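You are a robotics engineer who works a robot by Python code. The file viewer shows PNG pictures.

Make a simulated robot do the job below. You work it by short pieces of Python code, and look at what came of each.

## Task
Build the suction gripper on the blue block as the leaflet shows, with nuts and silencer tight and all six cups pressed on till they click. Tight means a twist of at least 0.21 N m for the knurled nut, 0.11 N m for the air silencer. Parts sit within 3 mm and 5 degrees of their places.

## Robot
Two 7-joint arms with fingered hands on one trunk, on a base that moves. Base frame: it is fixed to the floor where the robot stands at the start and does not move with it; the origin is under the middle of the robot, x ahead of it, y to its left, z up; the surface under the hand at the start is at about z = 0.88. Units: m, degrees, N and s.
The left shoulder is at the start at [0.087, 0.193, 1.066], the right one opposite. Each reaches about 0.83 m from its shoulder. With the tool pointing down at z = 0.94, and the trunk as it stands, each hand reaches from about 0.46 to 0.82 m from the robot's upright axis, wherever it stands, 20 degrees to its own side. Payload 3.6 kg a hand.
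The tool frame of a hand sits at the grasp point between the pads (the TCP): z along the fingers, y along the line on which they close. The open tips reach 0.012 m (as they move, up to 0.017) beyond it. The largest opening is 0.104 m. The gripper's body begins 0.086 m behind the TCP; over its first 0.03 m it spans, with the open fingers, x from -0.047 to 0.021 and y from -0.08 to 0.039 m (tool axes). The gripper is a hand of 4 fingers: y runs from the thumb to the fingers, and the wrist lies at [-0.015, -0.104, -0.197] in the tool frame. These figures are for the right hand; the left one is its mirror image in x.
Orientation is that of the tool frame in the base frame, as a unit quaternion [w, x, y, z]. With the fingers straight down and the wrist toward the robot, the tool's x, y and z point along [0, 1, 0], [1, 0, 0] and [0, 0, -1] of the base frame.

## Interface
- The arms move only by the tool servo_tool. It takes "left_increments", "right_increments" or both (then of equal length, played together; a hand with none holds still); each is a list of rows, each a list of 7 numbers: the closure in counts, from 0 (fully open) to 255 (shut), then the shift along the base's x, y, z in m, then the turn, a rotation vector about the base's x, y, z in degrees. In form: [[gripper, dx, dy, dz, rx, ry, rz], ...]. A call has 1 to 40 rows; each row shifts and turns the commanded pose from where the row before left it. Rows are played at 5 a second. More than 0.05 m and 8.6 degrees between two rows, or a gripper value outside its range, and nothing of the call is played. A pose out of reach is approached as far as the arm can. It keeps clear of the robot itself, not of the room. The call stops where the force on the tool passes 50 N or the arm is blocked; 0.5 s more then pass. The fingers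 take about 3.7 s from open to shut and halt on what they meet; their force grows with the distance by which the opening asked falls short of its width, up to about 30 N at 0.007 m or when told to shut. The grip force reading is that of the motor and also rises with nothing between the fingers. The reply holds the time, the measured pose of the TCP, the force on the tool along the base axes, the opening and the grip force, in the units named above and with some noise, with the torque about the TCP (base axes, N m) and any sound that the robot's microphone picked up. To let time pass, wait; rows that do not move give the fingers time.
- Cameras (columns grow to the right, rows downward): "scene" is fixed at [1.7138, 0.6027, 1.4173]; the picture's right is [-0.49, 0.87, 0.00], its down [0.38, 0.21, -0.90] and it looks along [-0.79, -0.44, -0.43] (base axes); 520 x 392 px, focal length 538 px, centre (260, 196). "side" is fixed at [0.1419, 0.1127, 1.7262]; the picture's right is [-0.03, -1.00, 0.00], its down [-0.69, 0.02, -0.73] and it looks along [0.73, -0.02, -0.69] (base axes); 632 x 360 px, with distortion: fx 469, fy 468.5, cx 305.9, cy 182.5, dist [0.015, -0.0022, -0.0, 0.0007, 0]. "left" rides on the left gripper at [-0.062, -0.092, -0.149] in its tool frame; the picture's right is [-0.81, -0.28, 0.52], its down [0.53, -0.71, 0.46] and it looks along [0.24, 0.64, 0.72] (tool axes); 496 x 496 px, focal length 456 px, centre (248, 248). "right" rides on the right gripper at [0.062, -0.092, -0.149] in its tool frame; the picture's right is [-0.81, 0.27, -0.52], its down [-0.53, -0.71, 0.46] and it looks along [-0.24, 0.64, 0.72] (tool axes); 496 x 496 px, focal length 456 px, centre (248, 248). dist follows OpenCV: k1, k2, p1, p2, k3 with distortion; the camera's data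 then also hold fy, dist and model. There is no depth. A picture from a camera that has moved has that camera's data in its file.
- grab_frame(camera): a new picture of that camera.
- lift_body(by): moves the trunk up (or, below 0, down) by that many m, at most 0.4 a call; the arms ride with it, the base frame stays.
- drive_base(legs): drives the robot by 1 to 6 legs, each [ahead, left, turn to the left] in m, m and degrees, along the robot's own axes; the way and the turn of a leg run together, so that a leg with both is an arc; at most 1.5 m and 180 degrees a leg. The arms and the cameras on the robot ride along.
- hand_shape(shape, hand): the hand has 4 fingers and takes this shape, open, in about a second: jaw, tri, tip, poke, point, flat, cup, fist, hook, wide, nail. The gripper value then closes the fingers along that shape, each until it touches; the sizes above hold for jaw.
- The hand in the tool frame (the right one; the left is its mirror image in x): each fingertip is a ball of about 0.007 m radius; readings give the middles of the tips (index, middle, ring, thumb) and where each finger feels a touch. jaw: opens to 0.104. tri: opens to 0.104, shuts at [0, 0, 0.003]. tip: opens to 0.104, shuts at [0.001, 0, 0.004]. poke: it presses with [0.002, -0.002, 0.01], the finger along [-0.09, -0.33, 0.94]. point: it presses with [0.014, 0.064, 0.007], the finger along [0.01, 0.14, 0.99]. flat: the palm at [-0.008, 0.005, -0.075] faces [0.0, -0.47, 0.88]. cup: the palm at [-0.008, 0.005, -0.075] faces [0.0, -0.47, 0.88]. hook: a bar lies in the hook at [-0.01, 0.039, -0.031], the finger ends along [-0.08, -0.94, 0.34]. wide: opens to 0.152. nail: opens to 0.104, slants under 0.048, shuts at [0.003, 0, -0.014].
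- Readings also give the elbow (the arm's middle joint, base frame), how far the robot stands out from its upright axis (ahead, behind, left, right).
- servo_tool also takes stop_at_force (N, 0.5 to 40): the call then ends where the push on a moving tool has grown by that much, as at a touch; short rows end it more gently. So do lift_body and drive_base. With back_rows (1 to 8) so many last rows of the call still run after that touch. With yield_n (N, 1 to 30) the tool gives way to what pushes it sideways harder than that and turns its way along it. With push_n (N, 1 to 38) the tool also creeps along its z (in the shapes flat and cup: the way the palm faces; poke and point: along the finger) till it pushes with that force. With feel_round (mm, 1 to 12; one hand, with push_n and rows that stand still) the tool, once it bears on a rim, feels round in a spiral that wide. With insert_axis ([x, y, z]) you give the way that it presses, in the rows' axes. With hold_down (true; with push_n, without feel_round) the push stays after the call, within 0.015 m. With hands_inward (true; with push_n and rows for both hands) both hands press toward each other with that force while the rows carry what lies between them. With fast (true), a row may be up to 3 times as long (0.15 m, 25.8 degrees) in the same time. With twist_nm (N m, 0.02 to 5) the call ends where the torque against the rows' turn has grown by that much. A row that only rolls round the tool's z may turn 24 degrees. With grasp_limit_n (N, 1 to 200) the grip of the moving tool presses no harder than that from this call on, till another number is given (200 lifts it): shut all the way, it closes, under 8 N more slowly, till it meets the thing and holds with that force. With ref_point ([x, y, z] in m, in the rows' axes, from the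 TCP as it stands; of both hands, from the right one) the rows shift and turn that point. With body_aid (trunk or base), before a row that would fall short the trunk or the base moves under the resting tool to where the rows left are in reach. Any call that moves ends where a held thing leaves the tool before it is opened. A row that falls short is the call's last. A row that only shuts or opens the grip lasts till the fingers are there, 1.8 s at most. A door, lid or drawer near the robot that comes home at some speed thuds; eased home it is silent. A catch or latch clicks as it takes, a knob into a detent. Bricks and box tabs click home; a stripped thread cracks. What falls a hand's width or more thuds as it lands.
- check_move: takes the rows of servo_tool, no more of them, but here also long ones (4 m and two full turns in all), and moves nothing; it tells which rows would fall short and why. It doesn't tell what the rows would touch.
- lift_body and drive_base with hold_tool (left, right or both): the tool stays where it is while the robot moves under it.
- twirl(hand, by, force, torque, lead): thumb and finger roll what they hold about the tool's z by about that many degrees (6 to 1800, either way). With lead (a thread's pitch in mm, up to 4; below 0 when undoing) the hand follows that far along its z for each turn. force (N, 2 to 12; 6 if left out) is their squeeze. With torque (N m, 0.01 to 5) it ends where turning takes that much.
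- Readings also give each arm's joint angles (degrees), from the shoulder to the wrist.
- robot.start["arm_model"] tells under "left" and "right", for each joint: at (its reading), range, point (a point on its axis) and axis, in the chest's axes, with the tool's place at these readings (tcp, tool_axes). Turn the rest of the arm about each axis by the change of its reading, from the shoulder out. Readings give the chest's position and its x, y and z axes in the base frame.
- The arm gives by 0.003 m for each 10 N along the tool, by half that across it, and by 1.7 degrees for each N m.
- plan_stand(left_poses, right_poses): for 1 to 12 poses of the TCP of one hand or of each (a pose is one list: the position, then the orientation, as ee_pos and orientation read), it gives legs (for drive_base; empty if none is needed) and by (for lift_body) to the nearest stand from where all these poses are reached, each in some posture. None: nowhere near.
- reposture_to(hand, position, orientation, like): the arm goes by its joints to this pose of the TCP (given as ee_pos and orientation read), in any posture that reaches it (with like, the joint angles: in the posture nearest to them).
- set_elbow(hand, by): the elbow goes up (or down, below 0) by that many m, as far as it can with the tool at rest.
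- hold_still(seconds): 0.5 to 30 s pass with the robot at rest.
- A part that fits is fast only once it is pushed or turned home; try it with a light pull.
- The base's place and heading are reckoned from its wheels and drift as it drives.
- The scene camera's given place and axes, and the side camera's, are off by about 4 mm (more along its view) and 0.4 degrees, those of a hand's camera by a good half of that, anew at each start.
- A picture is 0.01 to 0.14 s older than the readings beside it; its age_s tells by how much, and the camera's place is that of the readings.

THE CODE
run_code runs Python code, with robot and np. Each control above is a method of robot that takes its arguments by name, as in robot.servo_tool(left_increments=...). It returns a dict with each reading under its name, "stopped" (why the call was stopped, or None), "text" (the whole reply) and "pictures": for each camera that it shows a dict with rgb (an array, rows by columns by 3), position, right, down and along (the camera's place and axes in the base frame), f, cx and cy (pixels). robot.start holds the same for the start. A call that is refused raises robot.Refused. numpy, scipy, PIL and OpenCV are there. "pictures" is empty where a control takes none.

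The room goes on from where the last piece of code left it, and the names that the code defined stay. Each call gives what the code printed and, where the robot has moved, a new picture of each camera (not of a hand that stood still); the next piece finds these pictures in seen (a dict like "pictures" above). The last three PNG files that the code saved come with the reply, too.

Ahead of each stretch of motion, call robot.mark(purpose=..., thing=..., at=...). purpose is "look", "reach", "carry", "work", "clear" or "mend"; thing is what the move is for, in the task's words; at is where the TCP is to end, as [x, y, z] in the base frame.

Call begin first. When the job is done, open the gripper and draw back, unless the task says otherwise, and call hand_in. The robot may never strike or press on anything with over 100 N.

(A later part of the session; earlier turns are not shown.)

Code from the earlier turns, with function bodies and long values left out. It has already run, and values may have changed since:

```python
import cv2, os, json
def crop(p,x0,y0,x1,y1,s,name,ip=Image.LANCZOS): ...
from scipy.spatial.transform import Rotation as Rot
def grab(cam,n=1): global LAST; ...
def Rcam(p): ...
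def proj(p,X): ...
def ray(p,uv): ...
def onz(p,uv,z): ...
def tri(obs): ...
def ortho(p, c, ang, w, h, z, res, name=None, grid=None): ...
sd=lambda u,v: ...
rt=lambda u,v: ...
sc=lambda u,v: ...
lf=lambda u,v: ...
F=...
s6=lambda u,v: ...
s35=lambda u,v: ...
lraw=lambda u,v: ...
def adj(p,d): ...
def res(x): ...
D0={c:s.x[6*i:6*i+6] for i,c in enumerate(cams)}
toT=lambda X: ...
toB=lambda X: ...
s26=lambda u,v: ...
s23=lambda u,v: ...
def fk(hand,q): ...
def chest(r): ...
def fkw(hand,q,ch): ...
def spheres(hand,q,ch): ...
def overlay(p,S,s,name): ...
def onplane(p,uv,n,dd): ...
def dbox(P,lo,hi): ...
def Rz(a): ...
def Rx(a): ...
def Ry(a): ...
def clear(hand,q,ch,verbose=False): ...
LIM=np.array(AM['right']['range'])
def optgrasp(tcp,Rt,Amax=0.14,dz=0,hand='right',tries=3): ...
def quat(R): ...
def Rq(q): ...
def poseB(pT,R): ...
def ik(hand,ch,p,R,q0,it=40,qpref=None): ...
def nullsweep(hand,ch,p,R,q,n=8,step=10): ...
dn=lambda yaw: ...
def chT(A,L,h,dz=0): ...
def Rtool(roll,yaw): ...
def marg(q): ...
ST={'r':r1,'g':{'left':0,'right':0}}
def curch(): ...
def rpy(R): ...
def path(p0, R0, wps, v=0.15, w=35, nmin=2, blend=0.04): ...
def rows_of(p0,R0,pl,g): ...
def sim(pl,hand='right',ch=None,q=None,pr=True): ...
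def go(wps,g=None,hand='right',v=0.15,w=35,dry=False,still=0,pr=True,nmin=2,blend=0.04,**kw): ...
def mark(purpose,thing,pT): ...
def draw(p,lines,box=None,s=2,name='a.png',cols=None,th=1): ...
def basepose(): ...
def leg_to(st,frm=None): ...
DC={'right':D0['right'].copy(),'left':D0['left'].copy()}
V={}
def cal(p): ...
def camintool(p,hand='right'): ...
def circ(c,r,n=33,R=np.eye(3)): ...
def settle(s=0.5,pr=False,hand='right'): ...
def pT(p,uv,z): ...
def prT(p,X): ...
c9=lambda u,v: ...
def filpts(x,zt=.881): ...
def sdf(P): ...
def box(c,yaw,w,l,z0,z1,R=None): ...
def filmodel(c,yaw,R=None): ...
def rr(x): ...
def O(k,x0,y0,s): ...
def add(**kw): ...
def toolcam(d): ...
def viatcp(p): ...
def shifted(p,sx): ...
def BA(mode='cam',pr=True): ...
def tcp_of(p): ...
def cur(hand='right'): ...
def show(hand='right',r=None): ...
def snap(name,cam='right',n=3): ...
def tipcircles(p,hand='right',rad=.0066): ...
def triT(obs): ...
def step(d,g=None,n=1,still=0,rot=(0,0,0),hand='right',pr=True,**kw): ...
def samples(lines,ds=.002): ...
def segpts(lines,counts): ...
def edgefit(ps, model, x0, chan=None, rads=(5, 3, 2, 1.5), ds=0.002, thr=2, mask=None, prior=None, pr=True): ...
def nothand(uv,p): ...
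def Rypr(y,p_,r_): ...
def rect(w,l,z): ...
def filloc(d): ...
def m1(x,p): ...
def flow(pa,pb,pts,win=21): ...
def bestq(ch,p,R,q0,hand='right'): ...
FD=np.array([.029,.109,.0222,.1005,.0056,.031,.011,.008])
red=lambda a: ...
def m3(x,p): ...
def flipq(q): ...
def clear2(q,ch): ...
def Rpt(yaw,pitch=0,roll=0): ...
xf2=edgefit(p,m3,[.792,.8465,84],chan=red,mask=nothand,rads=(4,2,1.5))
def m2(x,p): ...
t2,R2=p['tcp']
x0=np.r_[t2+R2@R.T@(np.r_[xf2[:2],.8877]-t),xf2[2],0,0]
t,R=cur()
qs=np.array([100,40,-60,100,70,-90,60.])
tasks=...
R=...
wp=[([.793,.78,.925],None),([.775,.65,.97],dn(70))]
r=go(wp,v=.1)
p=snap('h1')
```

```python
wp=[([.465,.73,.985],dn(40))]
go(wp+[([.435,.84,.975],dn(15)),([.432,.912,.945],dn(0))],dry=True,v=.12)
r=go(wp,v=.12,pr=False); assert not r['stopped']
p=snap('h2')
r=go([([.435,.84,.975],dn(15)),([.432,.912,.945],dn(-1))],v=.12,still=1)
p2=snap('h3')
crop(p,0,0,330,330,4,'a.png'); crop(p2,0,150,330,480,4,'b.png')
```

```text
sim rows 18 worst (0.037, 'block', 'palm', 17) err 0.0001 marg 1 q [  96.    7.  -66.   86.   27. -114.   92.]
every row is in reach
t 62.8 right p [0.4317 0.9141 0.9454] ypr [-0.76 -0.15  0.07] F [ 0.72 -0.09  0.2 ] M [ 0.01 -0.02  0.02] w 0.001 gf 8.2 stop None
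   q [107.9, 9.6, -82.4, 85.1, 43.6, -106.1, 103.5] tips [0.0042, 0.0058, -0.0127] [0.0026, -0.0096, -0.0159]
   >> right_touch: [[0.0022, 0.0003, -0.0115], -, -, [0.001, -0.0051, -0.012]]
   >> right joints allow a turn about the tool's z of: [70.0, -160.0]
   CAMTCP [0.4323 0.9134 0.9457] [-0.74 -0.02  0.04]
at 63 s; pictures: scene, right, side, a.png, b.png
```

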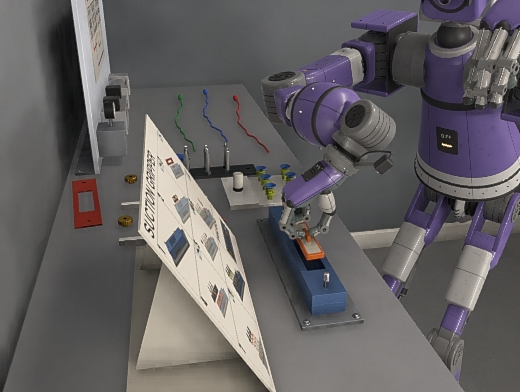

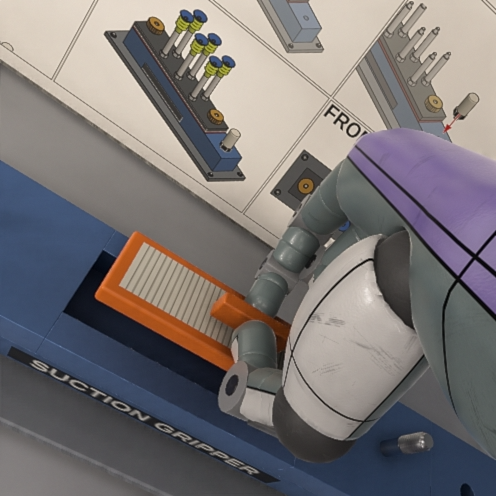

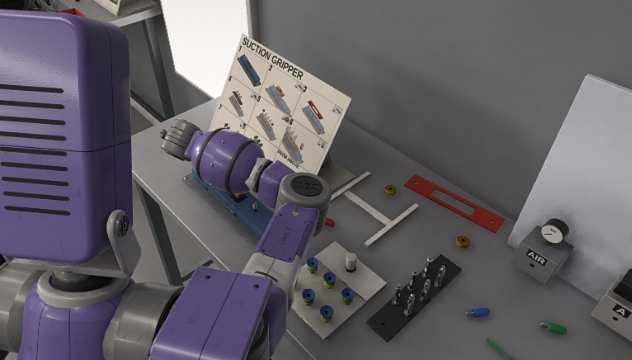

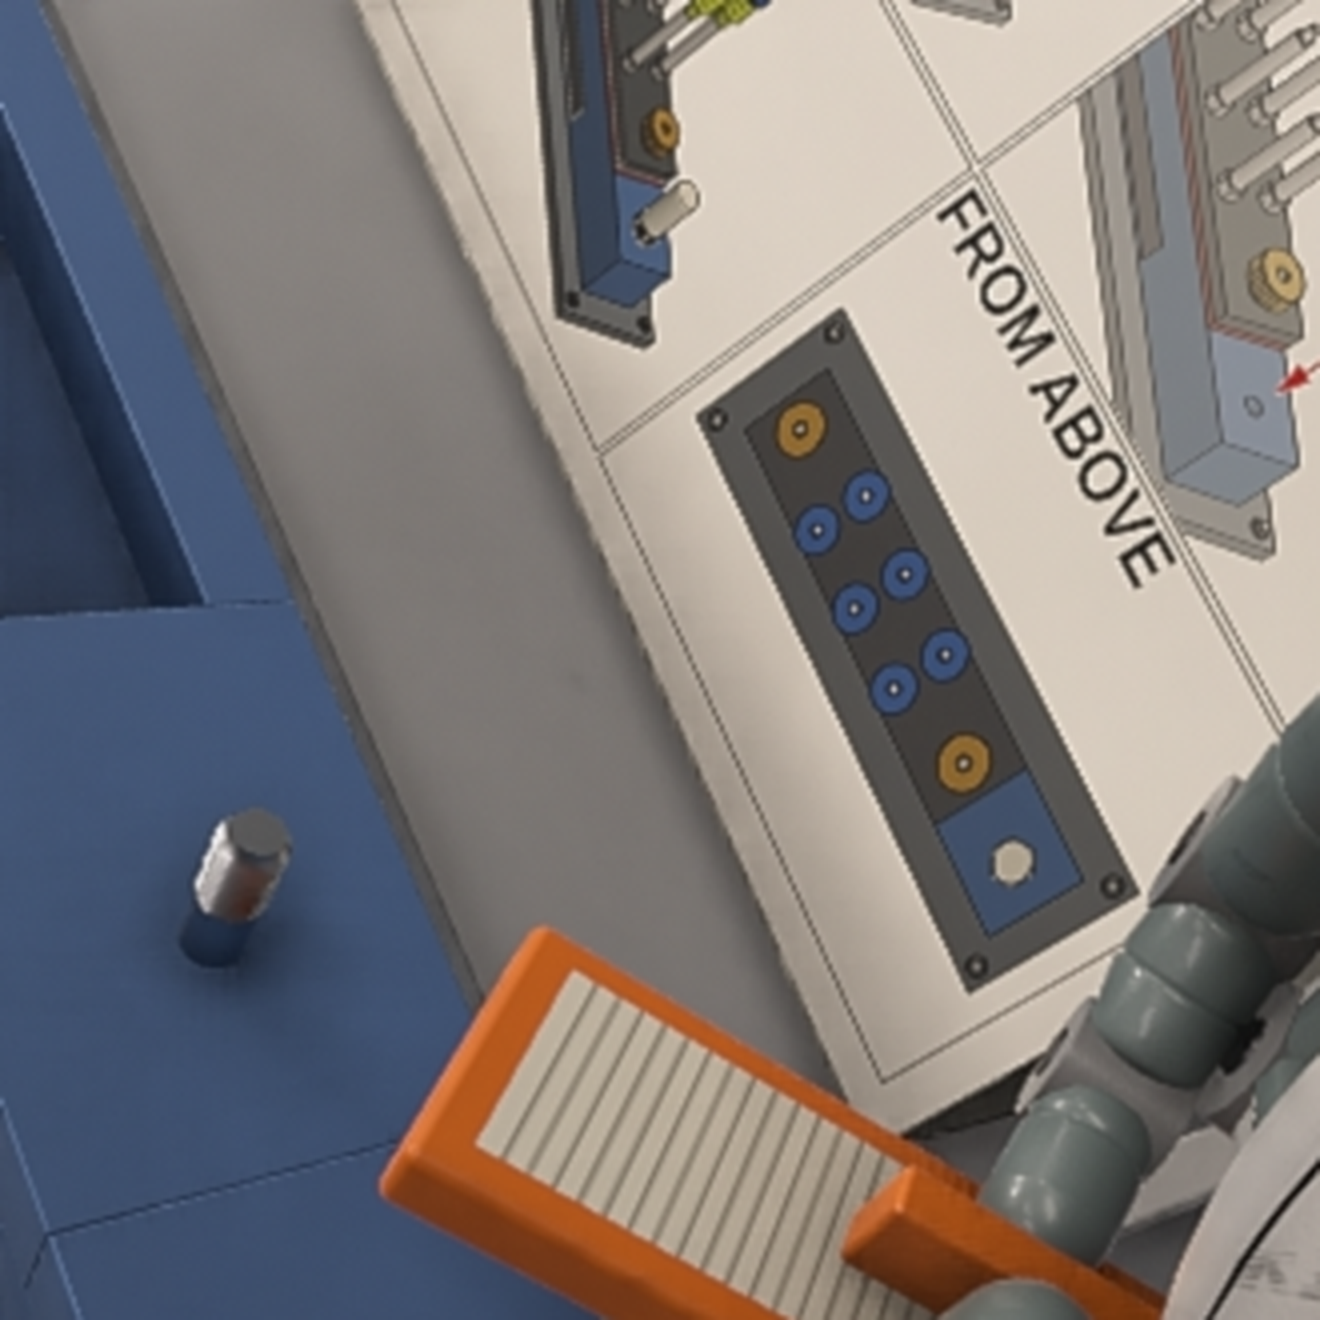

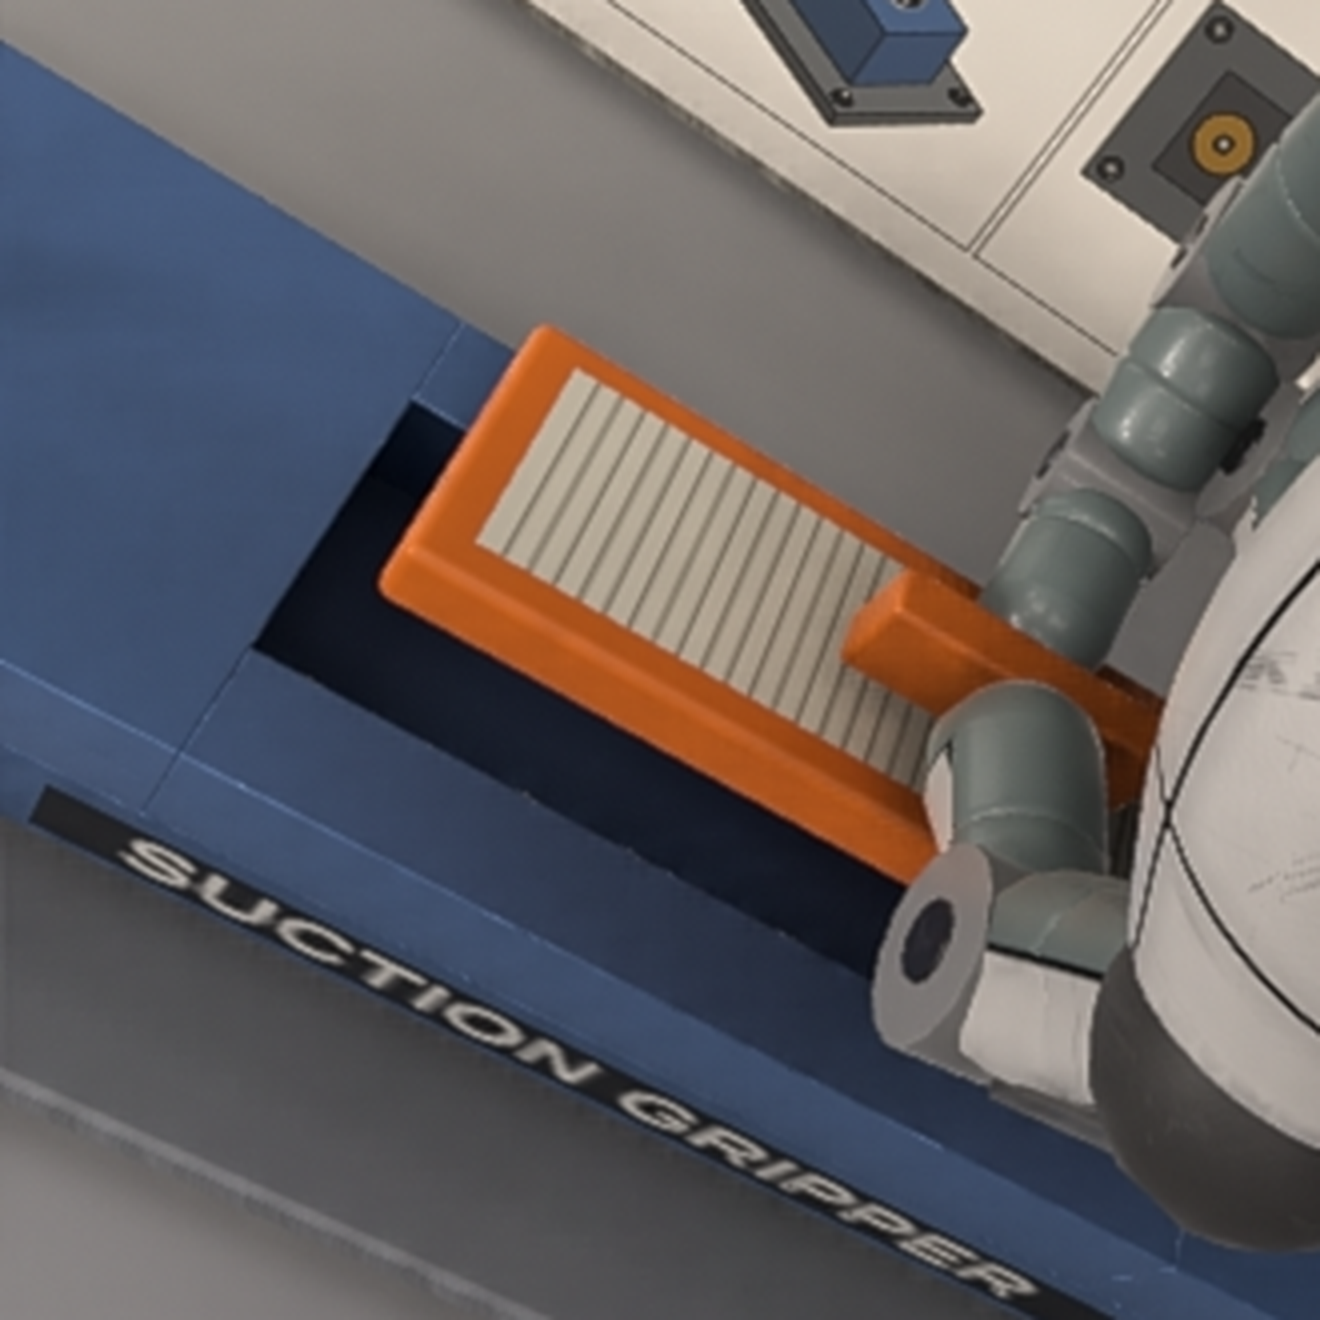

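```python
def seg(a,b): return np.array([a,b],float)
def blk(x,p):
    A,L,z,yaw,pw,pl,bw=x; n=p['name']
    if n=='h2': ls=[seg([pw/2,-pl/2,0],[pw/2,.03,0]),seg([pw/2,-pl/2,0],[-.005,-pl/2,0]),seg([bw/2,-.135,0],[bw/2,.05,0]),seg([-bw/2,-.13,0],[-bw/2,-.15,0])]
    else: ls=[seg([pw/2,pl/2,0],[-pw/2,pl/2,0]),seg([-pw/2,pl/2,0],[-pw/2,0,0]),seg([pw/2,pl/2,0],[pw/2,pl/2-.005,0]),seg([bw/2,.052,0],[bw/2,.1,0]),seg([-bw/2,.065,0],[-bw/2,-.05,0])]
    return [np.array([A,L,z])+l@Rz(yaw).T for l in ls]
p=cal(V['h2']); p2=cal(V['h3'])
print(pT(p2,(254/4,150+645/4),.923),pT(p2,(413/4,150+400/4),.923),pT(p,(204/4,602/4),.923))
a_=pT(p2,(254/4,150+645/4),.923)
xb=edgefit([p,p2],blk,[a_[0]+.016,a_[1]-.056,.923,0,.032,.112,.055],rads=(4,3,2,1.5),ds=.001)
def m2(x,p): return [x[:3]+l@Rypr(*x[3:6]).T for l in [seg([FD[0]/2,FD[1]/2-.002,0],[FD[0]/2,.02,0]),rect(FD[2],FD[3],0),seg([-FD[0]/2,FD[1]/2-.002,-FD[7]],[-FD[0]/2,0,-FD[7]]),seg([FD[4]/2,FD[5]/2,FD[6]],[FD[4]/2,-.01,FD[6]]),seg([-FD[4]/2,FD[5]/2,0],[-FD[4]/2,.005,0]),seg([-FD[4]/2,FD[5]/2,0],[FD[4]/2,FD[5]/2,0]),seg([FD[4]/2,FD[5]/2,FD[6]],[FD[4]/2,FD[5]/2,0])]]
t,R=p2['tcp']; c0=t+R@[.0033,-.0015,-.0066]
x=edgefit(p2,m2,np.r_[c0,.5,3,0],chan=red,rads=(3,2,1.5),ds=.001,mask=lambda uv,p:nothand(uv,p)|((uv[:,0]<285)&(uv[:,1]<290+(uv[:,0]-220)*.62)),prior=lambda x:[(x[2]-c0[2])*3000])
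print('filter in tool',R.T@(x[:3]-t))
draw(p2,blk(xb,p2)+m2(x,p2),(0,150,330,480),4,'a.png'); draw(p,blk(xb,p),(0,0,250,400),3,'b.png')
ps=cal(grab('scene',3)); crop(ps,270,200,350,300,10,'c.png')
```

```text
[0.4153 0.9778 0.923 ] [0.4472 0.9776 0.923 ] [0.4477 0.8665 0.923 ]
fit [ 0.4353  0.9251  0.9144 -0.5534  0.034   0.1057  0.0587] n 556 med 0.16
fit [ 0.4308  0.9167  0.9512 -0.0404  3.0167  0.1797] n 222 med 0.12
filter in tool [ 0.0033 -0.0016 -0.0055]
at 63 s; pictures: a.png, b.png, c.png
```

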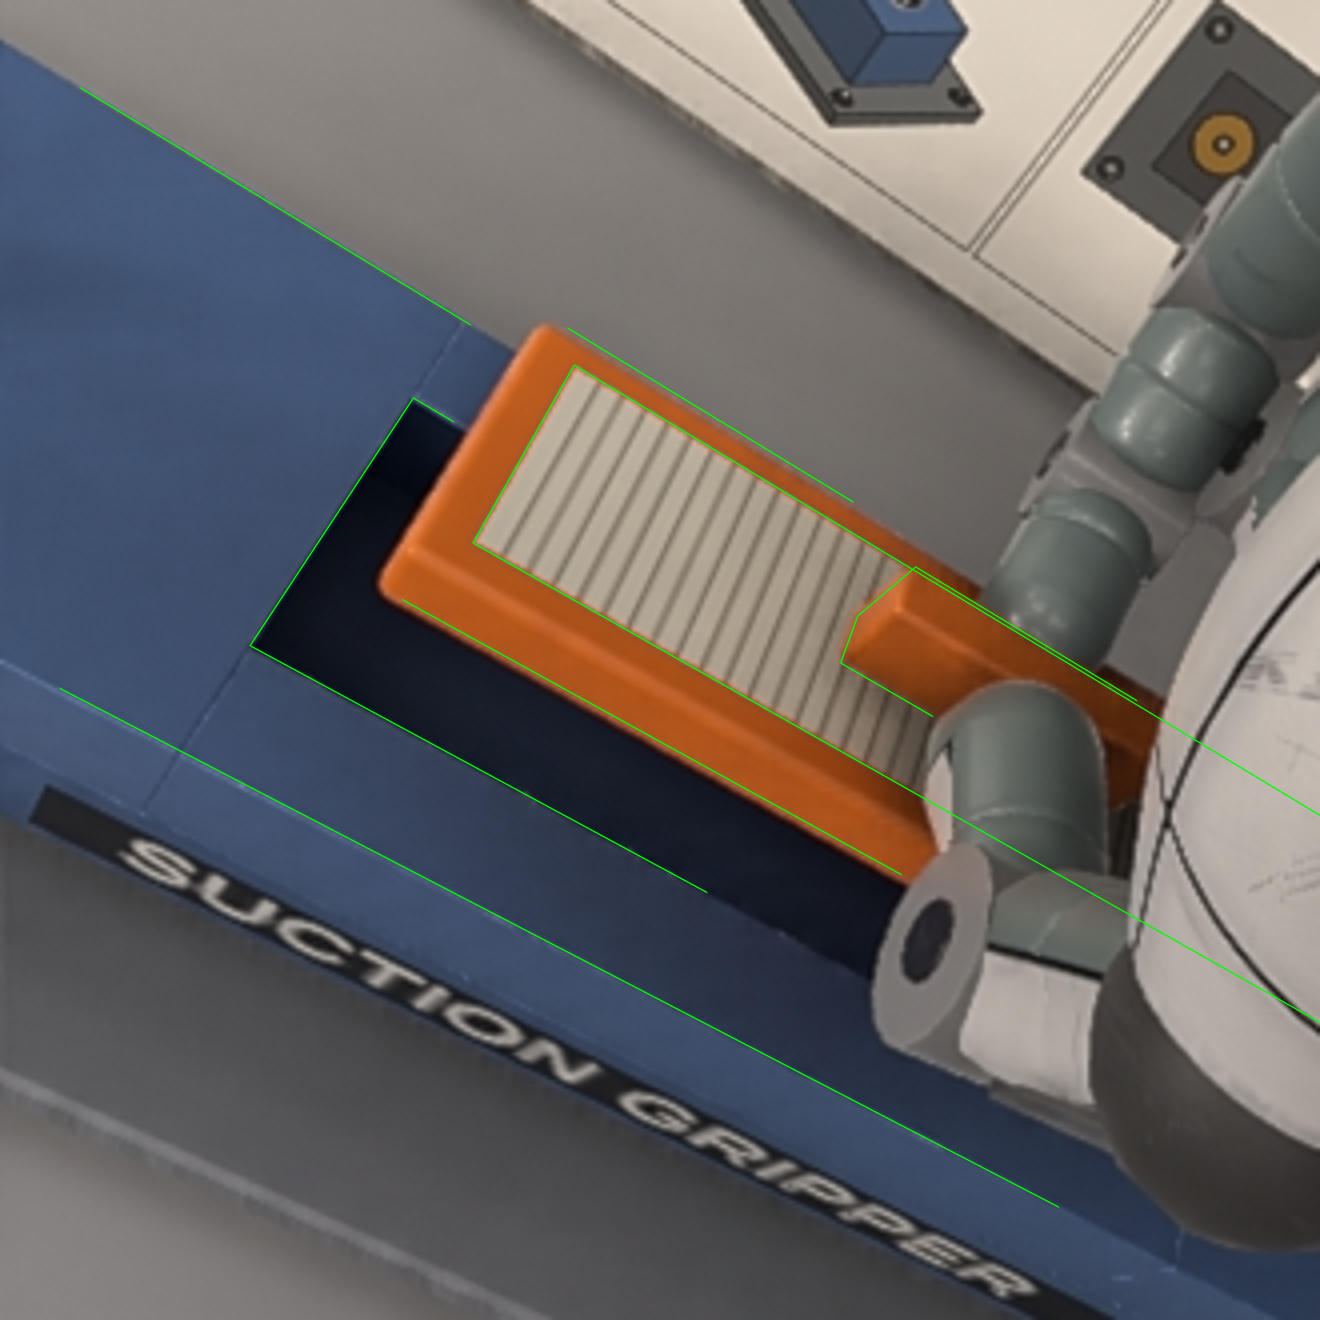

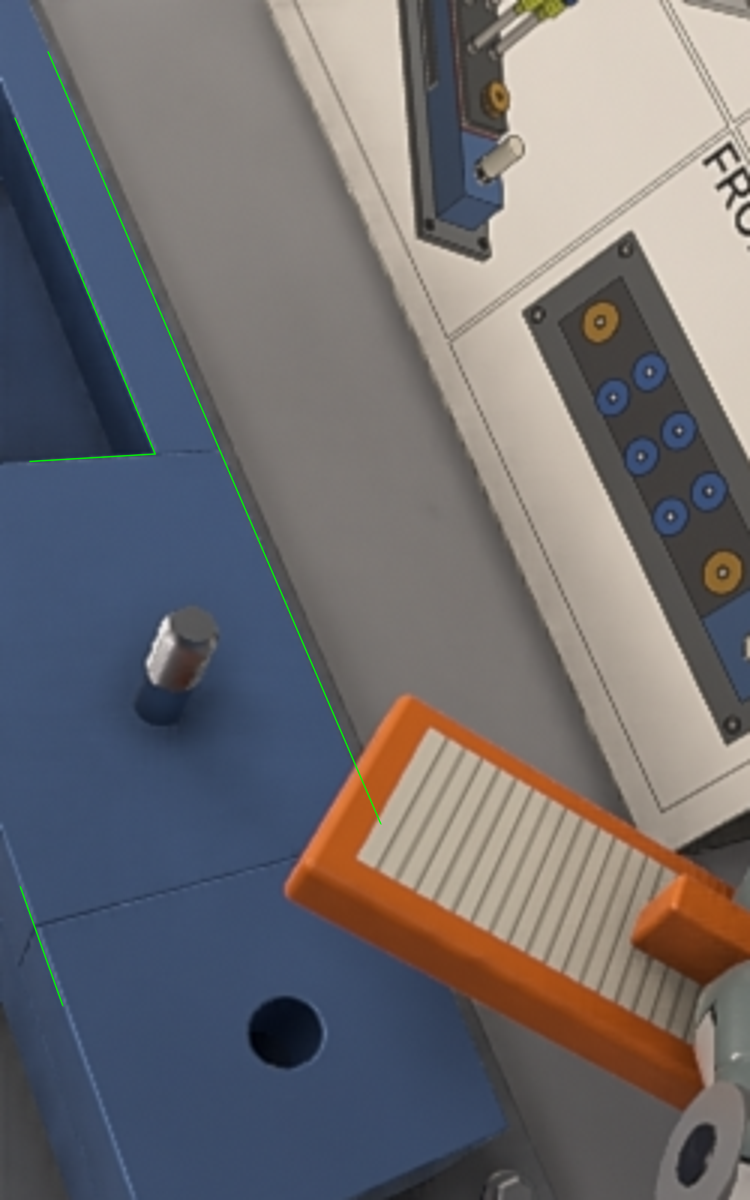

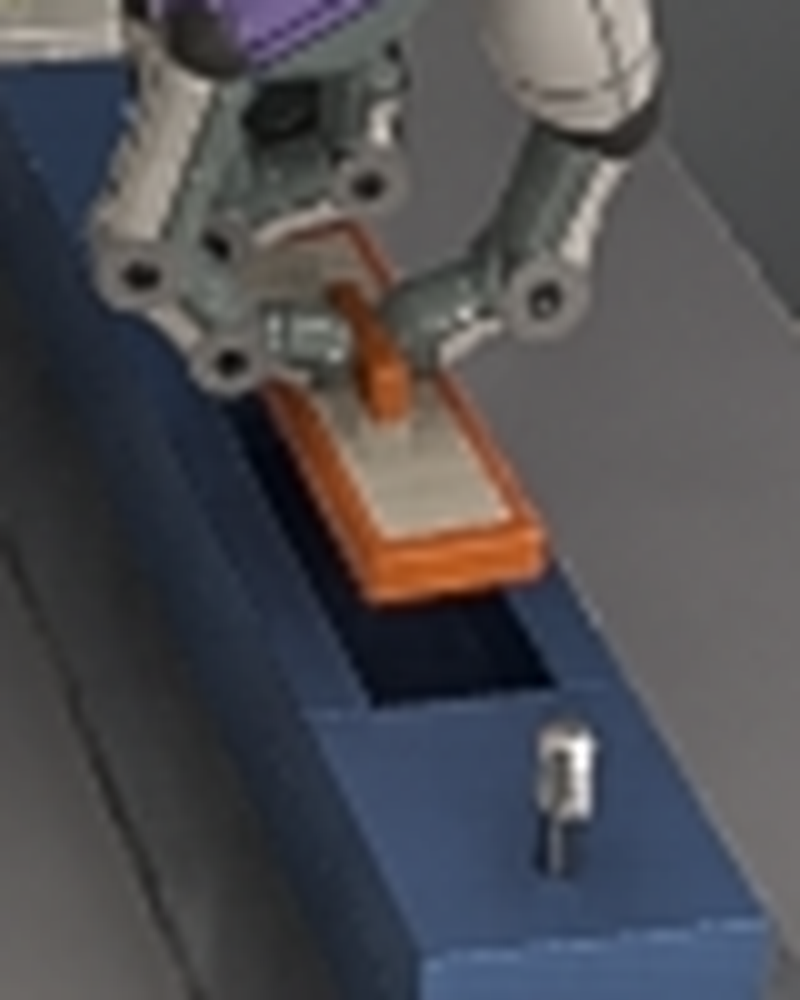

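```python
crop(V['h3']['rgb']*1.4,260,400,496,496,6,'a.png'); crop(V['h2']['rgb']*1.3,0,180,240,496,4,'b.png'); crop(V['h1'],0,0,496,496,2.5,'c.png')
```

```text
at 63 s; pictures: a.png, b.png, c.png
```

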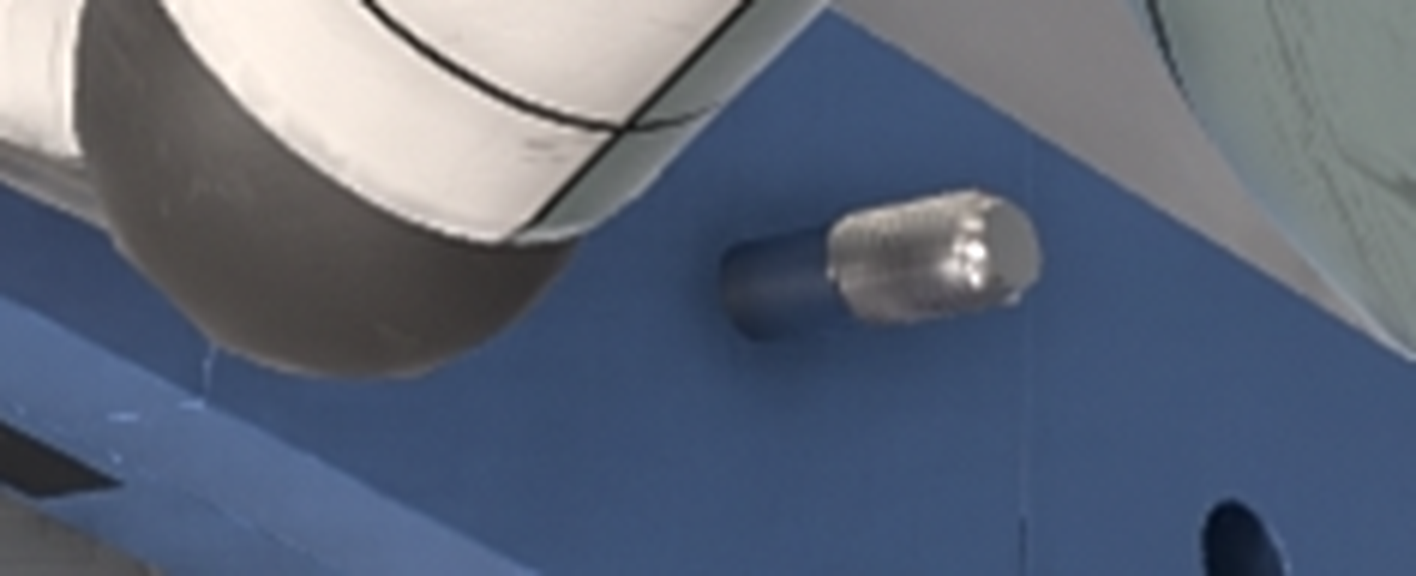

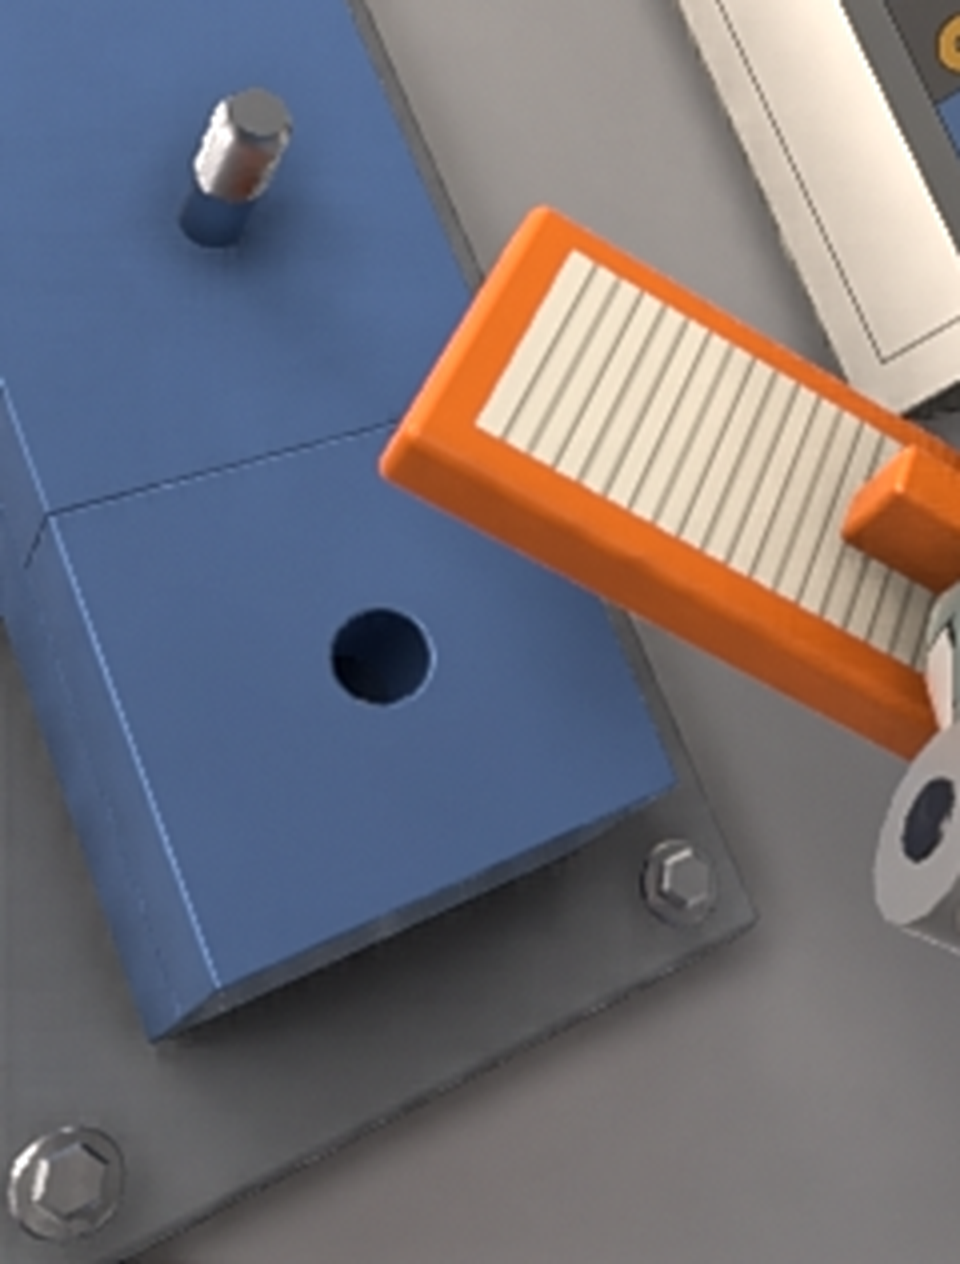

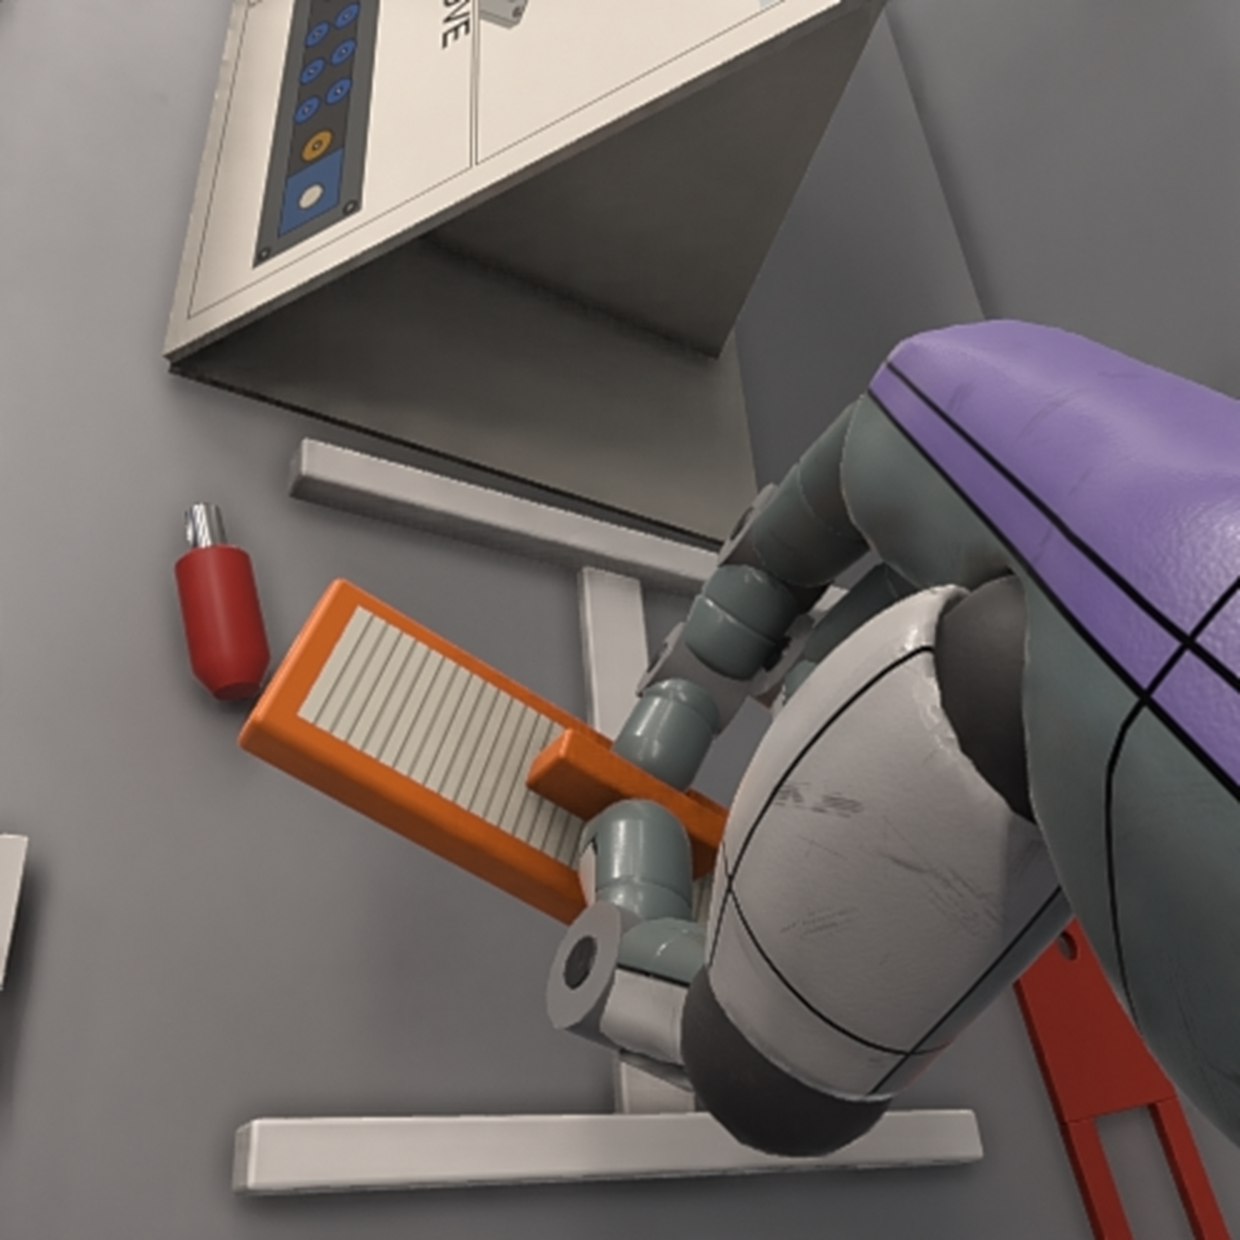

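```python
h1=O('h1',0,0,2.5); h2=O('h2',0,0,4); h2b=O('h2',0,180,4); h3=O('h3',0,150,4); h3b=O('h3',260,400,6)
add(l1=[h2(716,420),h3(1109,168)],l2=[h2(834,332),h3(1218,29)],l3=[h2(800,429),h3(1223,145)],l4=[h2(572,298),h3(841,96)],l5=[h2(644,323),h3(961,95)],
 l6=[h2(964,763),h1(317,146)],l7=[h2(1012,863),h1(310.5,196)],l8=[h2(976,966),h1(264,253)],l9=[h2(1112,886),h1(351,207)],l10=[h2(884,1083),h1(188,318)],l11=[h2(817,530),h1(317,34)],
 s2t=[h2(259,834),h3b(1008,249)],silhole=h2b(383,657),blkc1=h2b(219,992),blkc2=h2b(679,786),sc2=h2b(686,878),pk3=h2(204,602),pk1=h3(254,645),pk2=h3(413,400),tr1=h1(28,837),h2=h1(972,1108),h3=h1(984,1156),gw1=h1(1096,1119),gw2=h1(1155,1102))
# automatic leaflet matches
def leafplane(X):
    Pn=np.array([X[k] for k in X if k[0]=='l' and k[1].isdigit()]); c=Pn.mean(0); n=np.linalg.svd(Pn-c)[2][-1]; return c,n*np.sign(n[0])
Xs={k:triT(F[k])[0] for k in F if k[0]=='l' and k[1].isdigit()}; LP=leafplane(Xs); print(LP)
def leafmatch(names,tag,LP=LP):
    c,n=LP; u=np.cross([0,0,1],n); u/=np.linalg.norm(u); v=np.cross(n,u); res_=.0005; W,H=900,500
    to3=lambda xy:c+((xy[:,0]-W*.3)*res_)[:,None]*u+((xy[:,1]-H*.25)*res_)[:,None]*v
    G=np.stack(np.meshgrid(np.arange(W),np.arange(H)),-1).reshape(-1,2).astype(float); ims={};ms={}
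    for k in names:
        p=cal(V[k]); uv=(prT(p,to3(G))-.5).astype(np.float32); g=cv2.cvtColor(p['rgb'].astype(np.float32),cv2.COLOR_RGB2GRAY)
        m=np.ones((496,496),np.float32); cv2.fillPoly(m,[np.int32([[340,120],[496,120],[496,496],[0,496],[90,290],[130,220],[240,270]])],0)
        ims[k]=cv2.remap(g,uv[:,0].reshape(H,W),uv[:,1].reshape(H,W),cv2.INTER_CUBIC); ms[k]=cv2.erode(cv2.remap(m,uv[:,0].reshape(H,W),uv[:,1].reshape(H,W),cv2.INTER_NEAREST)*(to3(G)[:,2]>.895).reshape(H,W)*(to3(G)[:,1]>.785).reshape(H,W),np.ones((45,45)))
    a,b=names; m=(ms[a]*ms[b]).astype(np.uint8); m[:25]=m[-25:]=0; m[:,:25]=m[:,-25:]=0
    pts=cv2.goodFeaturesToTrack(ims[a],10,.1,50,mask=m,blockSize=15); cnt=0
    for (x_,y_) in ([] if pts is None else pts.reshape(-1,2).astype(int)):
        T=ims[a][y_-14:y_+15,x_-14:x_+15]; Sx=ims[b][y_-22:y_+23,x_-22:x_+23]; cc=cv2.matchTemplate(Sx,T,cv2.TM_CCOEFF_NORMED); j,i=np.unravel_index(cc.argmax(),cc.shape)
        if cc.max()<.85 or min(i,j)==0 or max(i,j)==16: continue
        sub=lambda l,m_,r_:.5*(l-r_)/(l-2*m_+r_); d=np.array([i-8+sub(*cc[j,i-1:i+2]),j-8+sub(*cc[j-1:j+2,i])])
        F[f'{tag}{cnt}']=[(V[a],prT(cal(V[a]),to3(np.array([[x_,y_]],float)))[0]),(V[b],prT(cal(V[b]),to3(np.array([[x_,y_]])+d))[0])]; cnt+=1
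    print(tag,cnt)
leafmatch(['h2','h3'],'ma_'); leafmatch(['h2','h1'],'mb_')
xc,Xc=BA('cam')
DC['right']=xc[18:24].copy(); DC['left']=xc[12:18].copy(); D0['scene']=xc[:6].copy(); D0['side']=xc[6:12].copy()
for k in ['silhole','s2t','stud1top','stud2top','blkc1','blkc2','pk1','pk2','pk3','gh1','gh2','ma','mc','nutA','cupa','sil']: print(k,Xc[k])
print(triT(F['s2t']))
p=cal(V['h2']); p2=cal(V['h3'])
for z in (.922,.923,.924):
    edgefit([p,p2],lambda x,p:blk(np.r_[x[:2],z,x[2:]],p),[.4314,.922,0,.032,.111,.055],rads=(3,2,1.5),ds=.001)
    print(z,pT(p2,h3b(203,403)[1],z),pT(p,h2(204,602)[1],z),pT(p2,h3b(1026,450)[1],z),pT(p,h2b(220,470)[1],z))
```

```text
(array([0.5569, 0.8595, 0.9171]), array([ 0.8605, -0.0543, -0.5065]))
ma_ 4
mb_ 2
cam cost 116.46803493714003 {'side': 0.89, 's0': 0.96, 'scene': 1.05, 's2': 0.77, 'f1': 1.47, 'left': 0.92, 'h2': 0.58, 'h1': 0.88, 'h3': 0.44, 'f2': 0.49, 'tips': 1.29, 'prior': 1.23}
   scene [-8.57  0.8  -7.61] [ 0.021 -0.002 -0.264]
   side [ 0.28  4.6  -3.04] [ 0.238  0.179 -0.005]
   left [1.85 0.27 3.12] [-0.056  0.164  0.589]
   right [-3.47  0.31 -1.43] [0.028 0.347 0.03 ]
   [-0.0013 -0.0047 -0.0035 -0.0039 -0.0058  0.0015] tips [ 2.7 -0.5  3.3  1.4  4.4  0.2]
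silhole [0.4306 0.7522 0.9234]
s2t [0.4308 0.8103 0.9494]
stud1top [0.4316 1.0213 0.9486]
stud2top [0.4307 0.8105 0.948 ]
blkc1 [0.4026 0.7253 0.9225]
blkc2 [0.4582 0.7247 0.9229]
pk1 [0.4159 0.9729 0.9232]
pk2 [0.4481 0.9728 0.9227]
pk3 [0.4472 0.8603 0.9235]
gh1 [0.8287 0.6398 0.8818]
gh2 [0.8538 0.4307 0.8814]
ma [0.7779 0.9562 0.8876]
mc [0.8056 0.857  0.8891]
nutA [0.751  0.6642 0.8929]
cupa [0.4302 0.6149 0.9186]
sil [0.4944 0.5624 0.9313]
(array([0.4289, 0.8171, 0.9494]), [[-0.1, 0.1], [0.0, -0.1]])
fit [ 0.4304  0.9228 -0.4211  0.0328  0.1103  0.0564] n 515 med 0.19
0.922 [0.4017 0.8658 0.922 ] [0.4462 0.8681 0.922 ] [0.4296 0.784  0.922 ] [0.4198 0.7865 0.922 ]
fit [0.4309 0.9233 0.5165 0.0302 0.1127 0.0566] n 341 med 0.5
0.923 [0.4013 0.8664 0.923 ] [0.4457 0.8674 0.923 ] [0.4291 0.7852 0.923 ] [0.4195 0.7862 0.923 ]
fit [0.4279 1.1611 0.5368 0.0307 0.5899 0.0564] n 336 med 0.45
0.924 [0.401  0.8671 0.924 ] [0.4453 0.8667 0.924 ] [0.4286 0.7863 0.924 ] [0.4191 0.7859 0.924 ]
at 63 s; pictures: none, as the robot has not moved
```

```python
ZB=.9236
blkz=lambda x,p:blk(np.r_[x[:2],ZB,x[2:]],p)
xb=edgefit([p,p2],blkz,[.4297,.9229,-.4,.0324,.112,.056],rads=(3,2,1.5),ds=.001)
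FD=np.array([.0296,.1096,.022,.102,.0058,.031,.011,.008])
fmask=lambda uv,p:nothand(uv,p)|((uv[:,0]<285)&(uv[:,1]<290+(uv[:,0]-220)*.62))
def m2(x,p): return [x[:3]+l@Rypr(*x[3:6]).T for l in [seg([FD[0]/2-.0005,FD[1]/2-.002,0],[FD[0]/2-.0005,.02,0]),rect(FD[2],FD[3],0),seg([-FD[0]/2+.0003,FD[1]/2-.002,-FD[7]],[-FD[0]/2+.0003,0,-FD[7]]),seg([FD[4]/2,FD[5]/2,FD[6]],[FD[4]/2,-.01,FD[6]]),seg([-FD[4]/2,FD[5]/2,0],[-FD[4]/2,.005,0]),seg([-FD[4]/2,FD[5]/2,0],[FD[4]/2,FD[5]/2,0]),seg([FD[4]/2,FD[5]/2,FD[6]],[FD[4]/2,FD[5]/2,0]),seg([-.013,FD[1]/2,-FD[7]+.001],[.013,FD[1]/2,-FD[7]+.001])]]
def fitfil(p,loc,Rl):
    t,R=p['tcp']; c0=t+R@loc; a0=Rot.from_matrix(R@Rl).as_euler('ZYX',degrees=True)
    x=edgefit(p,m2,np.r_[c0,a0],chan=red,rads=(4,3,2,1.5),ds=.001,mask=fmask,prior=lambda x:[(x[2]-c0[2])*3000])
    return x,R.T@(x[:3]-t),R.T@Rypr(*x[3:6])
x,loc,Rl=fitfil(p2,np.array([.004,-.002,-.0062]),p2['tcp'][1].T@Rypr(0,3,0)); print(loc)
draw(p2,blkz(xb,p2)+m2(x,p2),(0,150,330,480),3,'b.png')
Rt_=Rypr(xb[2],1,0)@Rl.T; tt=np.r_[xb[:2],ZB+.008+.004]-Rt_@loc; print(tt,rpy(Rt_))
assert np.abs(rpy(Rt_)).max()<5 and np.linalg.norm(tt-cur()[0])<.03
go([(tt,Rt_)],v=.04,still=2)
p3=snap('h4'); x,loc,Rl=fitfil(p3,loc,Rl); print(loc)
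xb3=edgefit(p3,lambda x,p:blkz(np.r_[x,xb[3:]],p),xb[:3],rads=(2,1.5),ds=.001)
draw(p3,blkz(xb,p3)+m2(x,p3),(0,150,330,480),4,'a.png')
```

```text
fit [ 0.4297  0.9232 -0.3584  0.0327  0.1133  0.056 ] n 539 med 0.15
fit [0.4305 0.9187 0.9505 2.3009 2.3628 3.4627] n 222 med 0.21
[ 0.0053 -0.0019 -0.0048]
[0.4314 0.9175 0.9312] [-3.2478 -1.5613 -3.3473]
t 64.1 right p [0.4299 0.9172 0.9299] ypr [-3.25 -1.53 -3.31] F [ 0.18  0.02 -0.47] M [-0.01  0.01  0.04] w 0.001 gf 7.3 stop None
   q [109.9, 5.8, -87.7, 79.6, 46.2, -106.1, 105.8] tips [0.0042, 0.0058, -0.0127] [0.0026, -0.0096, -0.0159]
   >> right_touch: [[0.0024, 0.0011, -0.0111], -, -, [0.0004, -0.0062, -0.0128]]
   >> right joints allow a turn about the tool's z of: [50.0, -160.0]
   CAMTCP [0.4305 0.9172 0.9304] [-3.31 -1.6  -3.3 ]
fit [ 0.4206  0.9255  0.947  -3.1361  6.8923 -3.5173] n 235 med 0.14
[ 0.0068 -0.0099 -0.0174]
fit [ 0.4289  0.9224 -0.2099] n 222 med 0.2
at 64 s; pictures: scene, right, side, b.png, a.png
```

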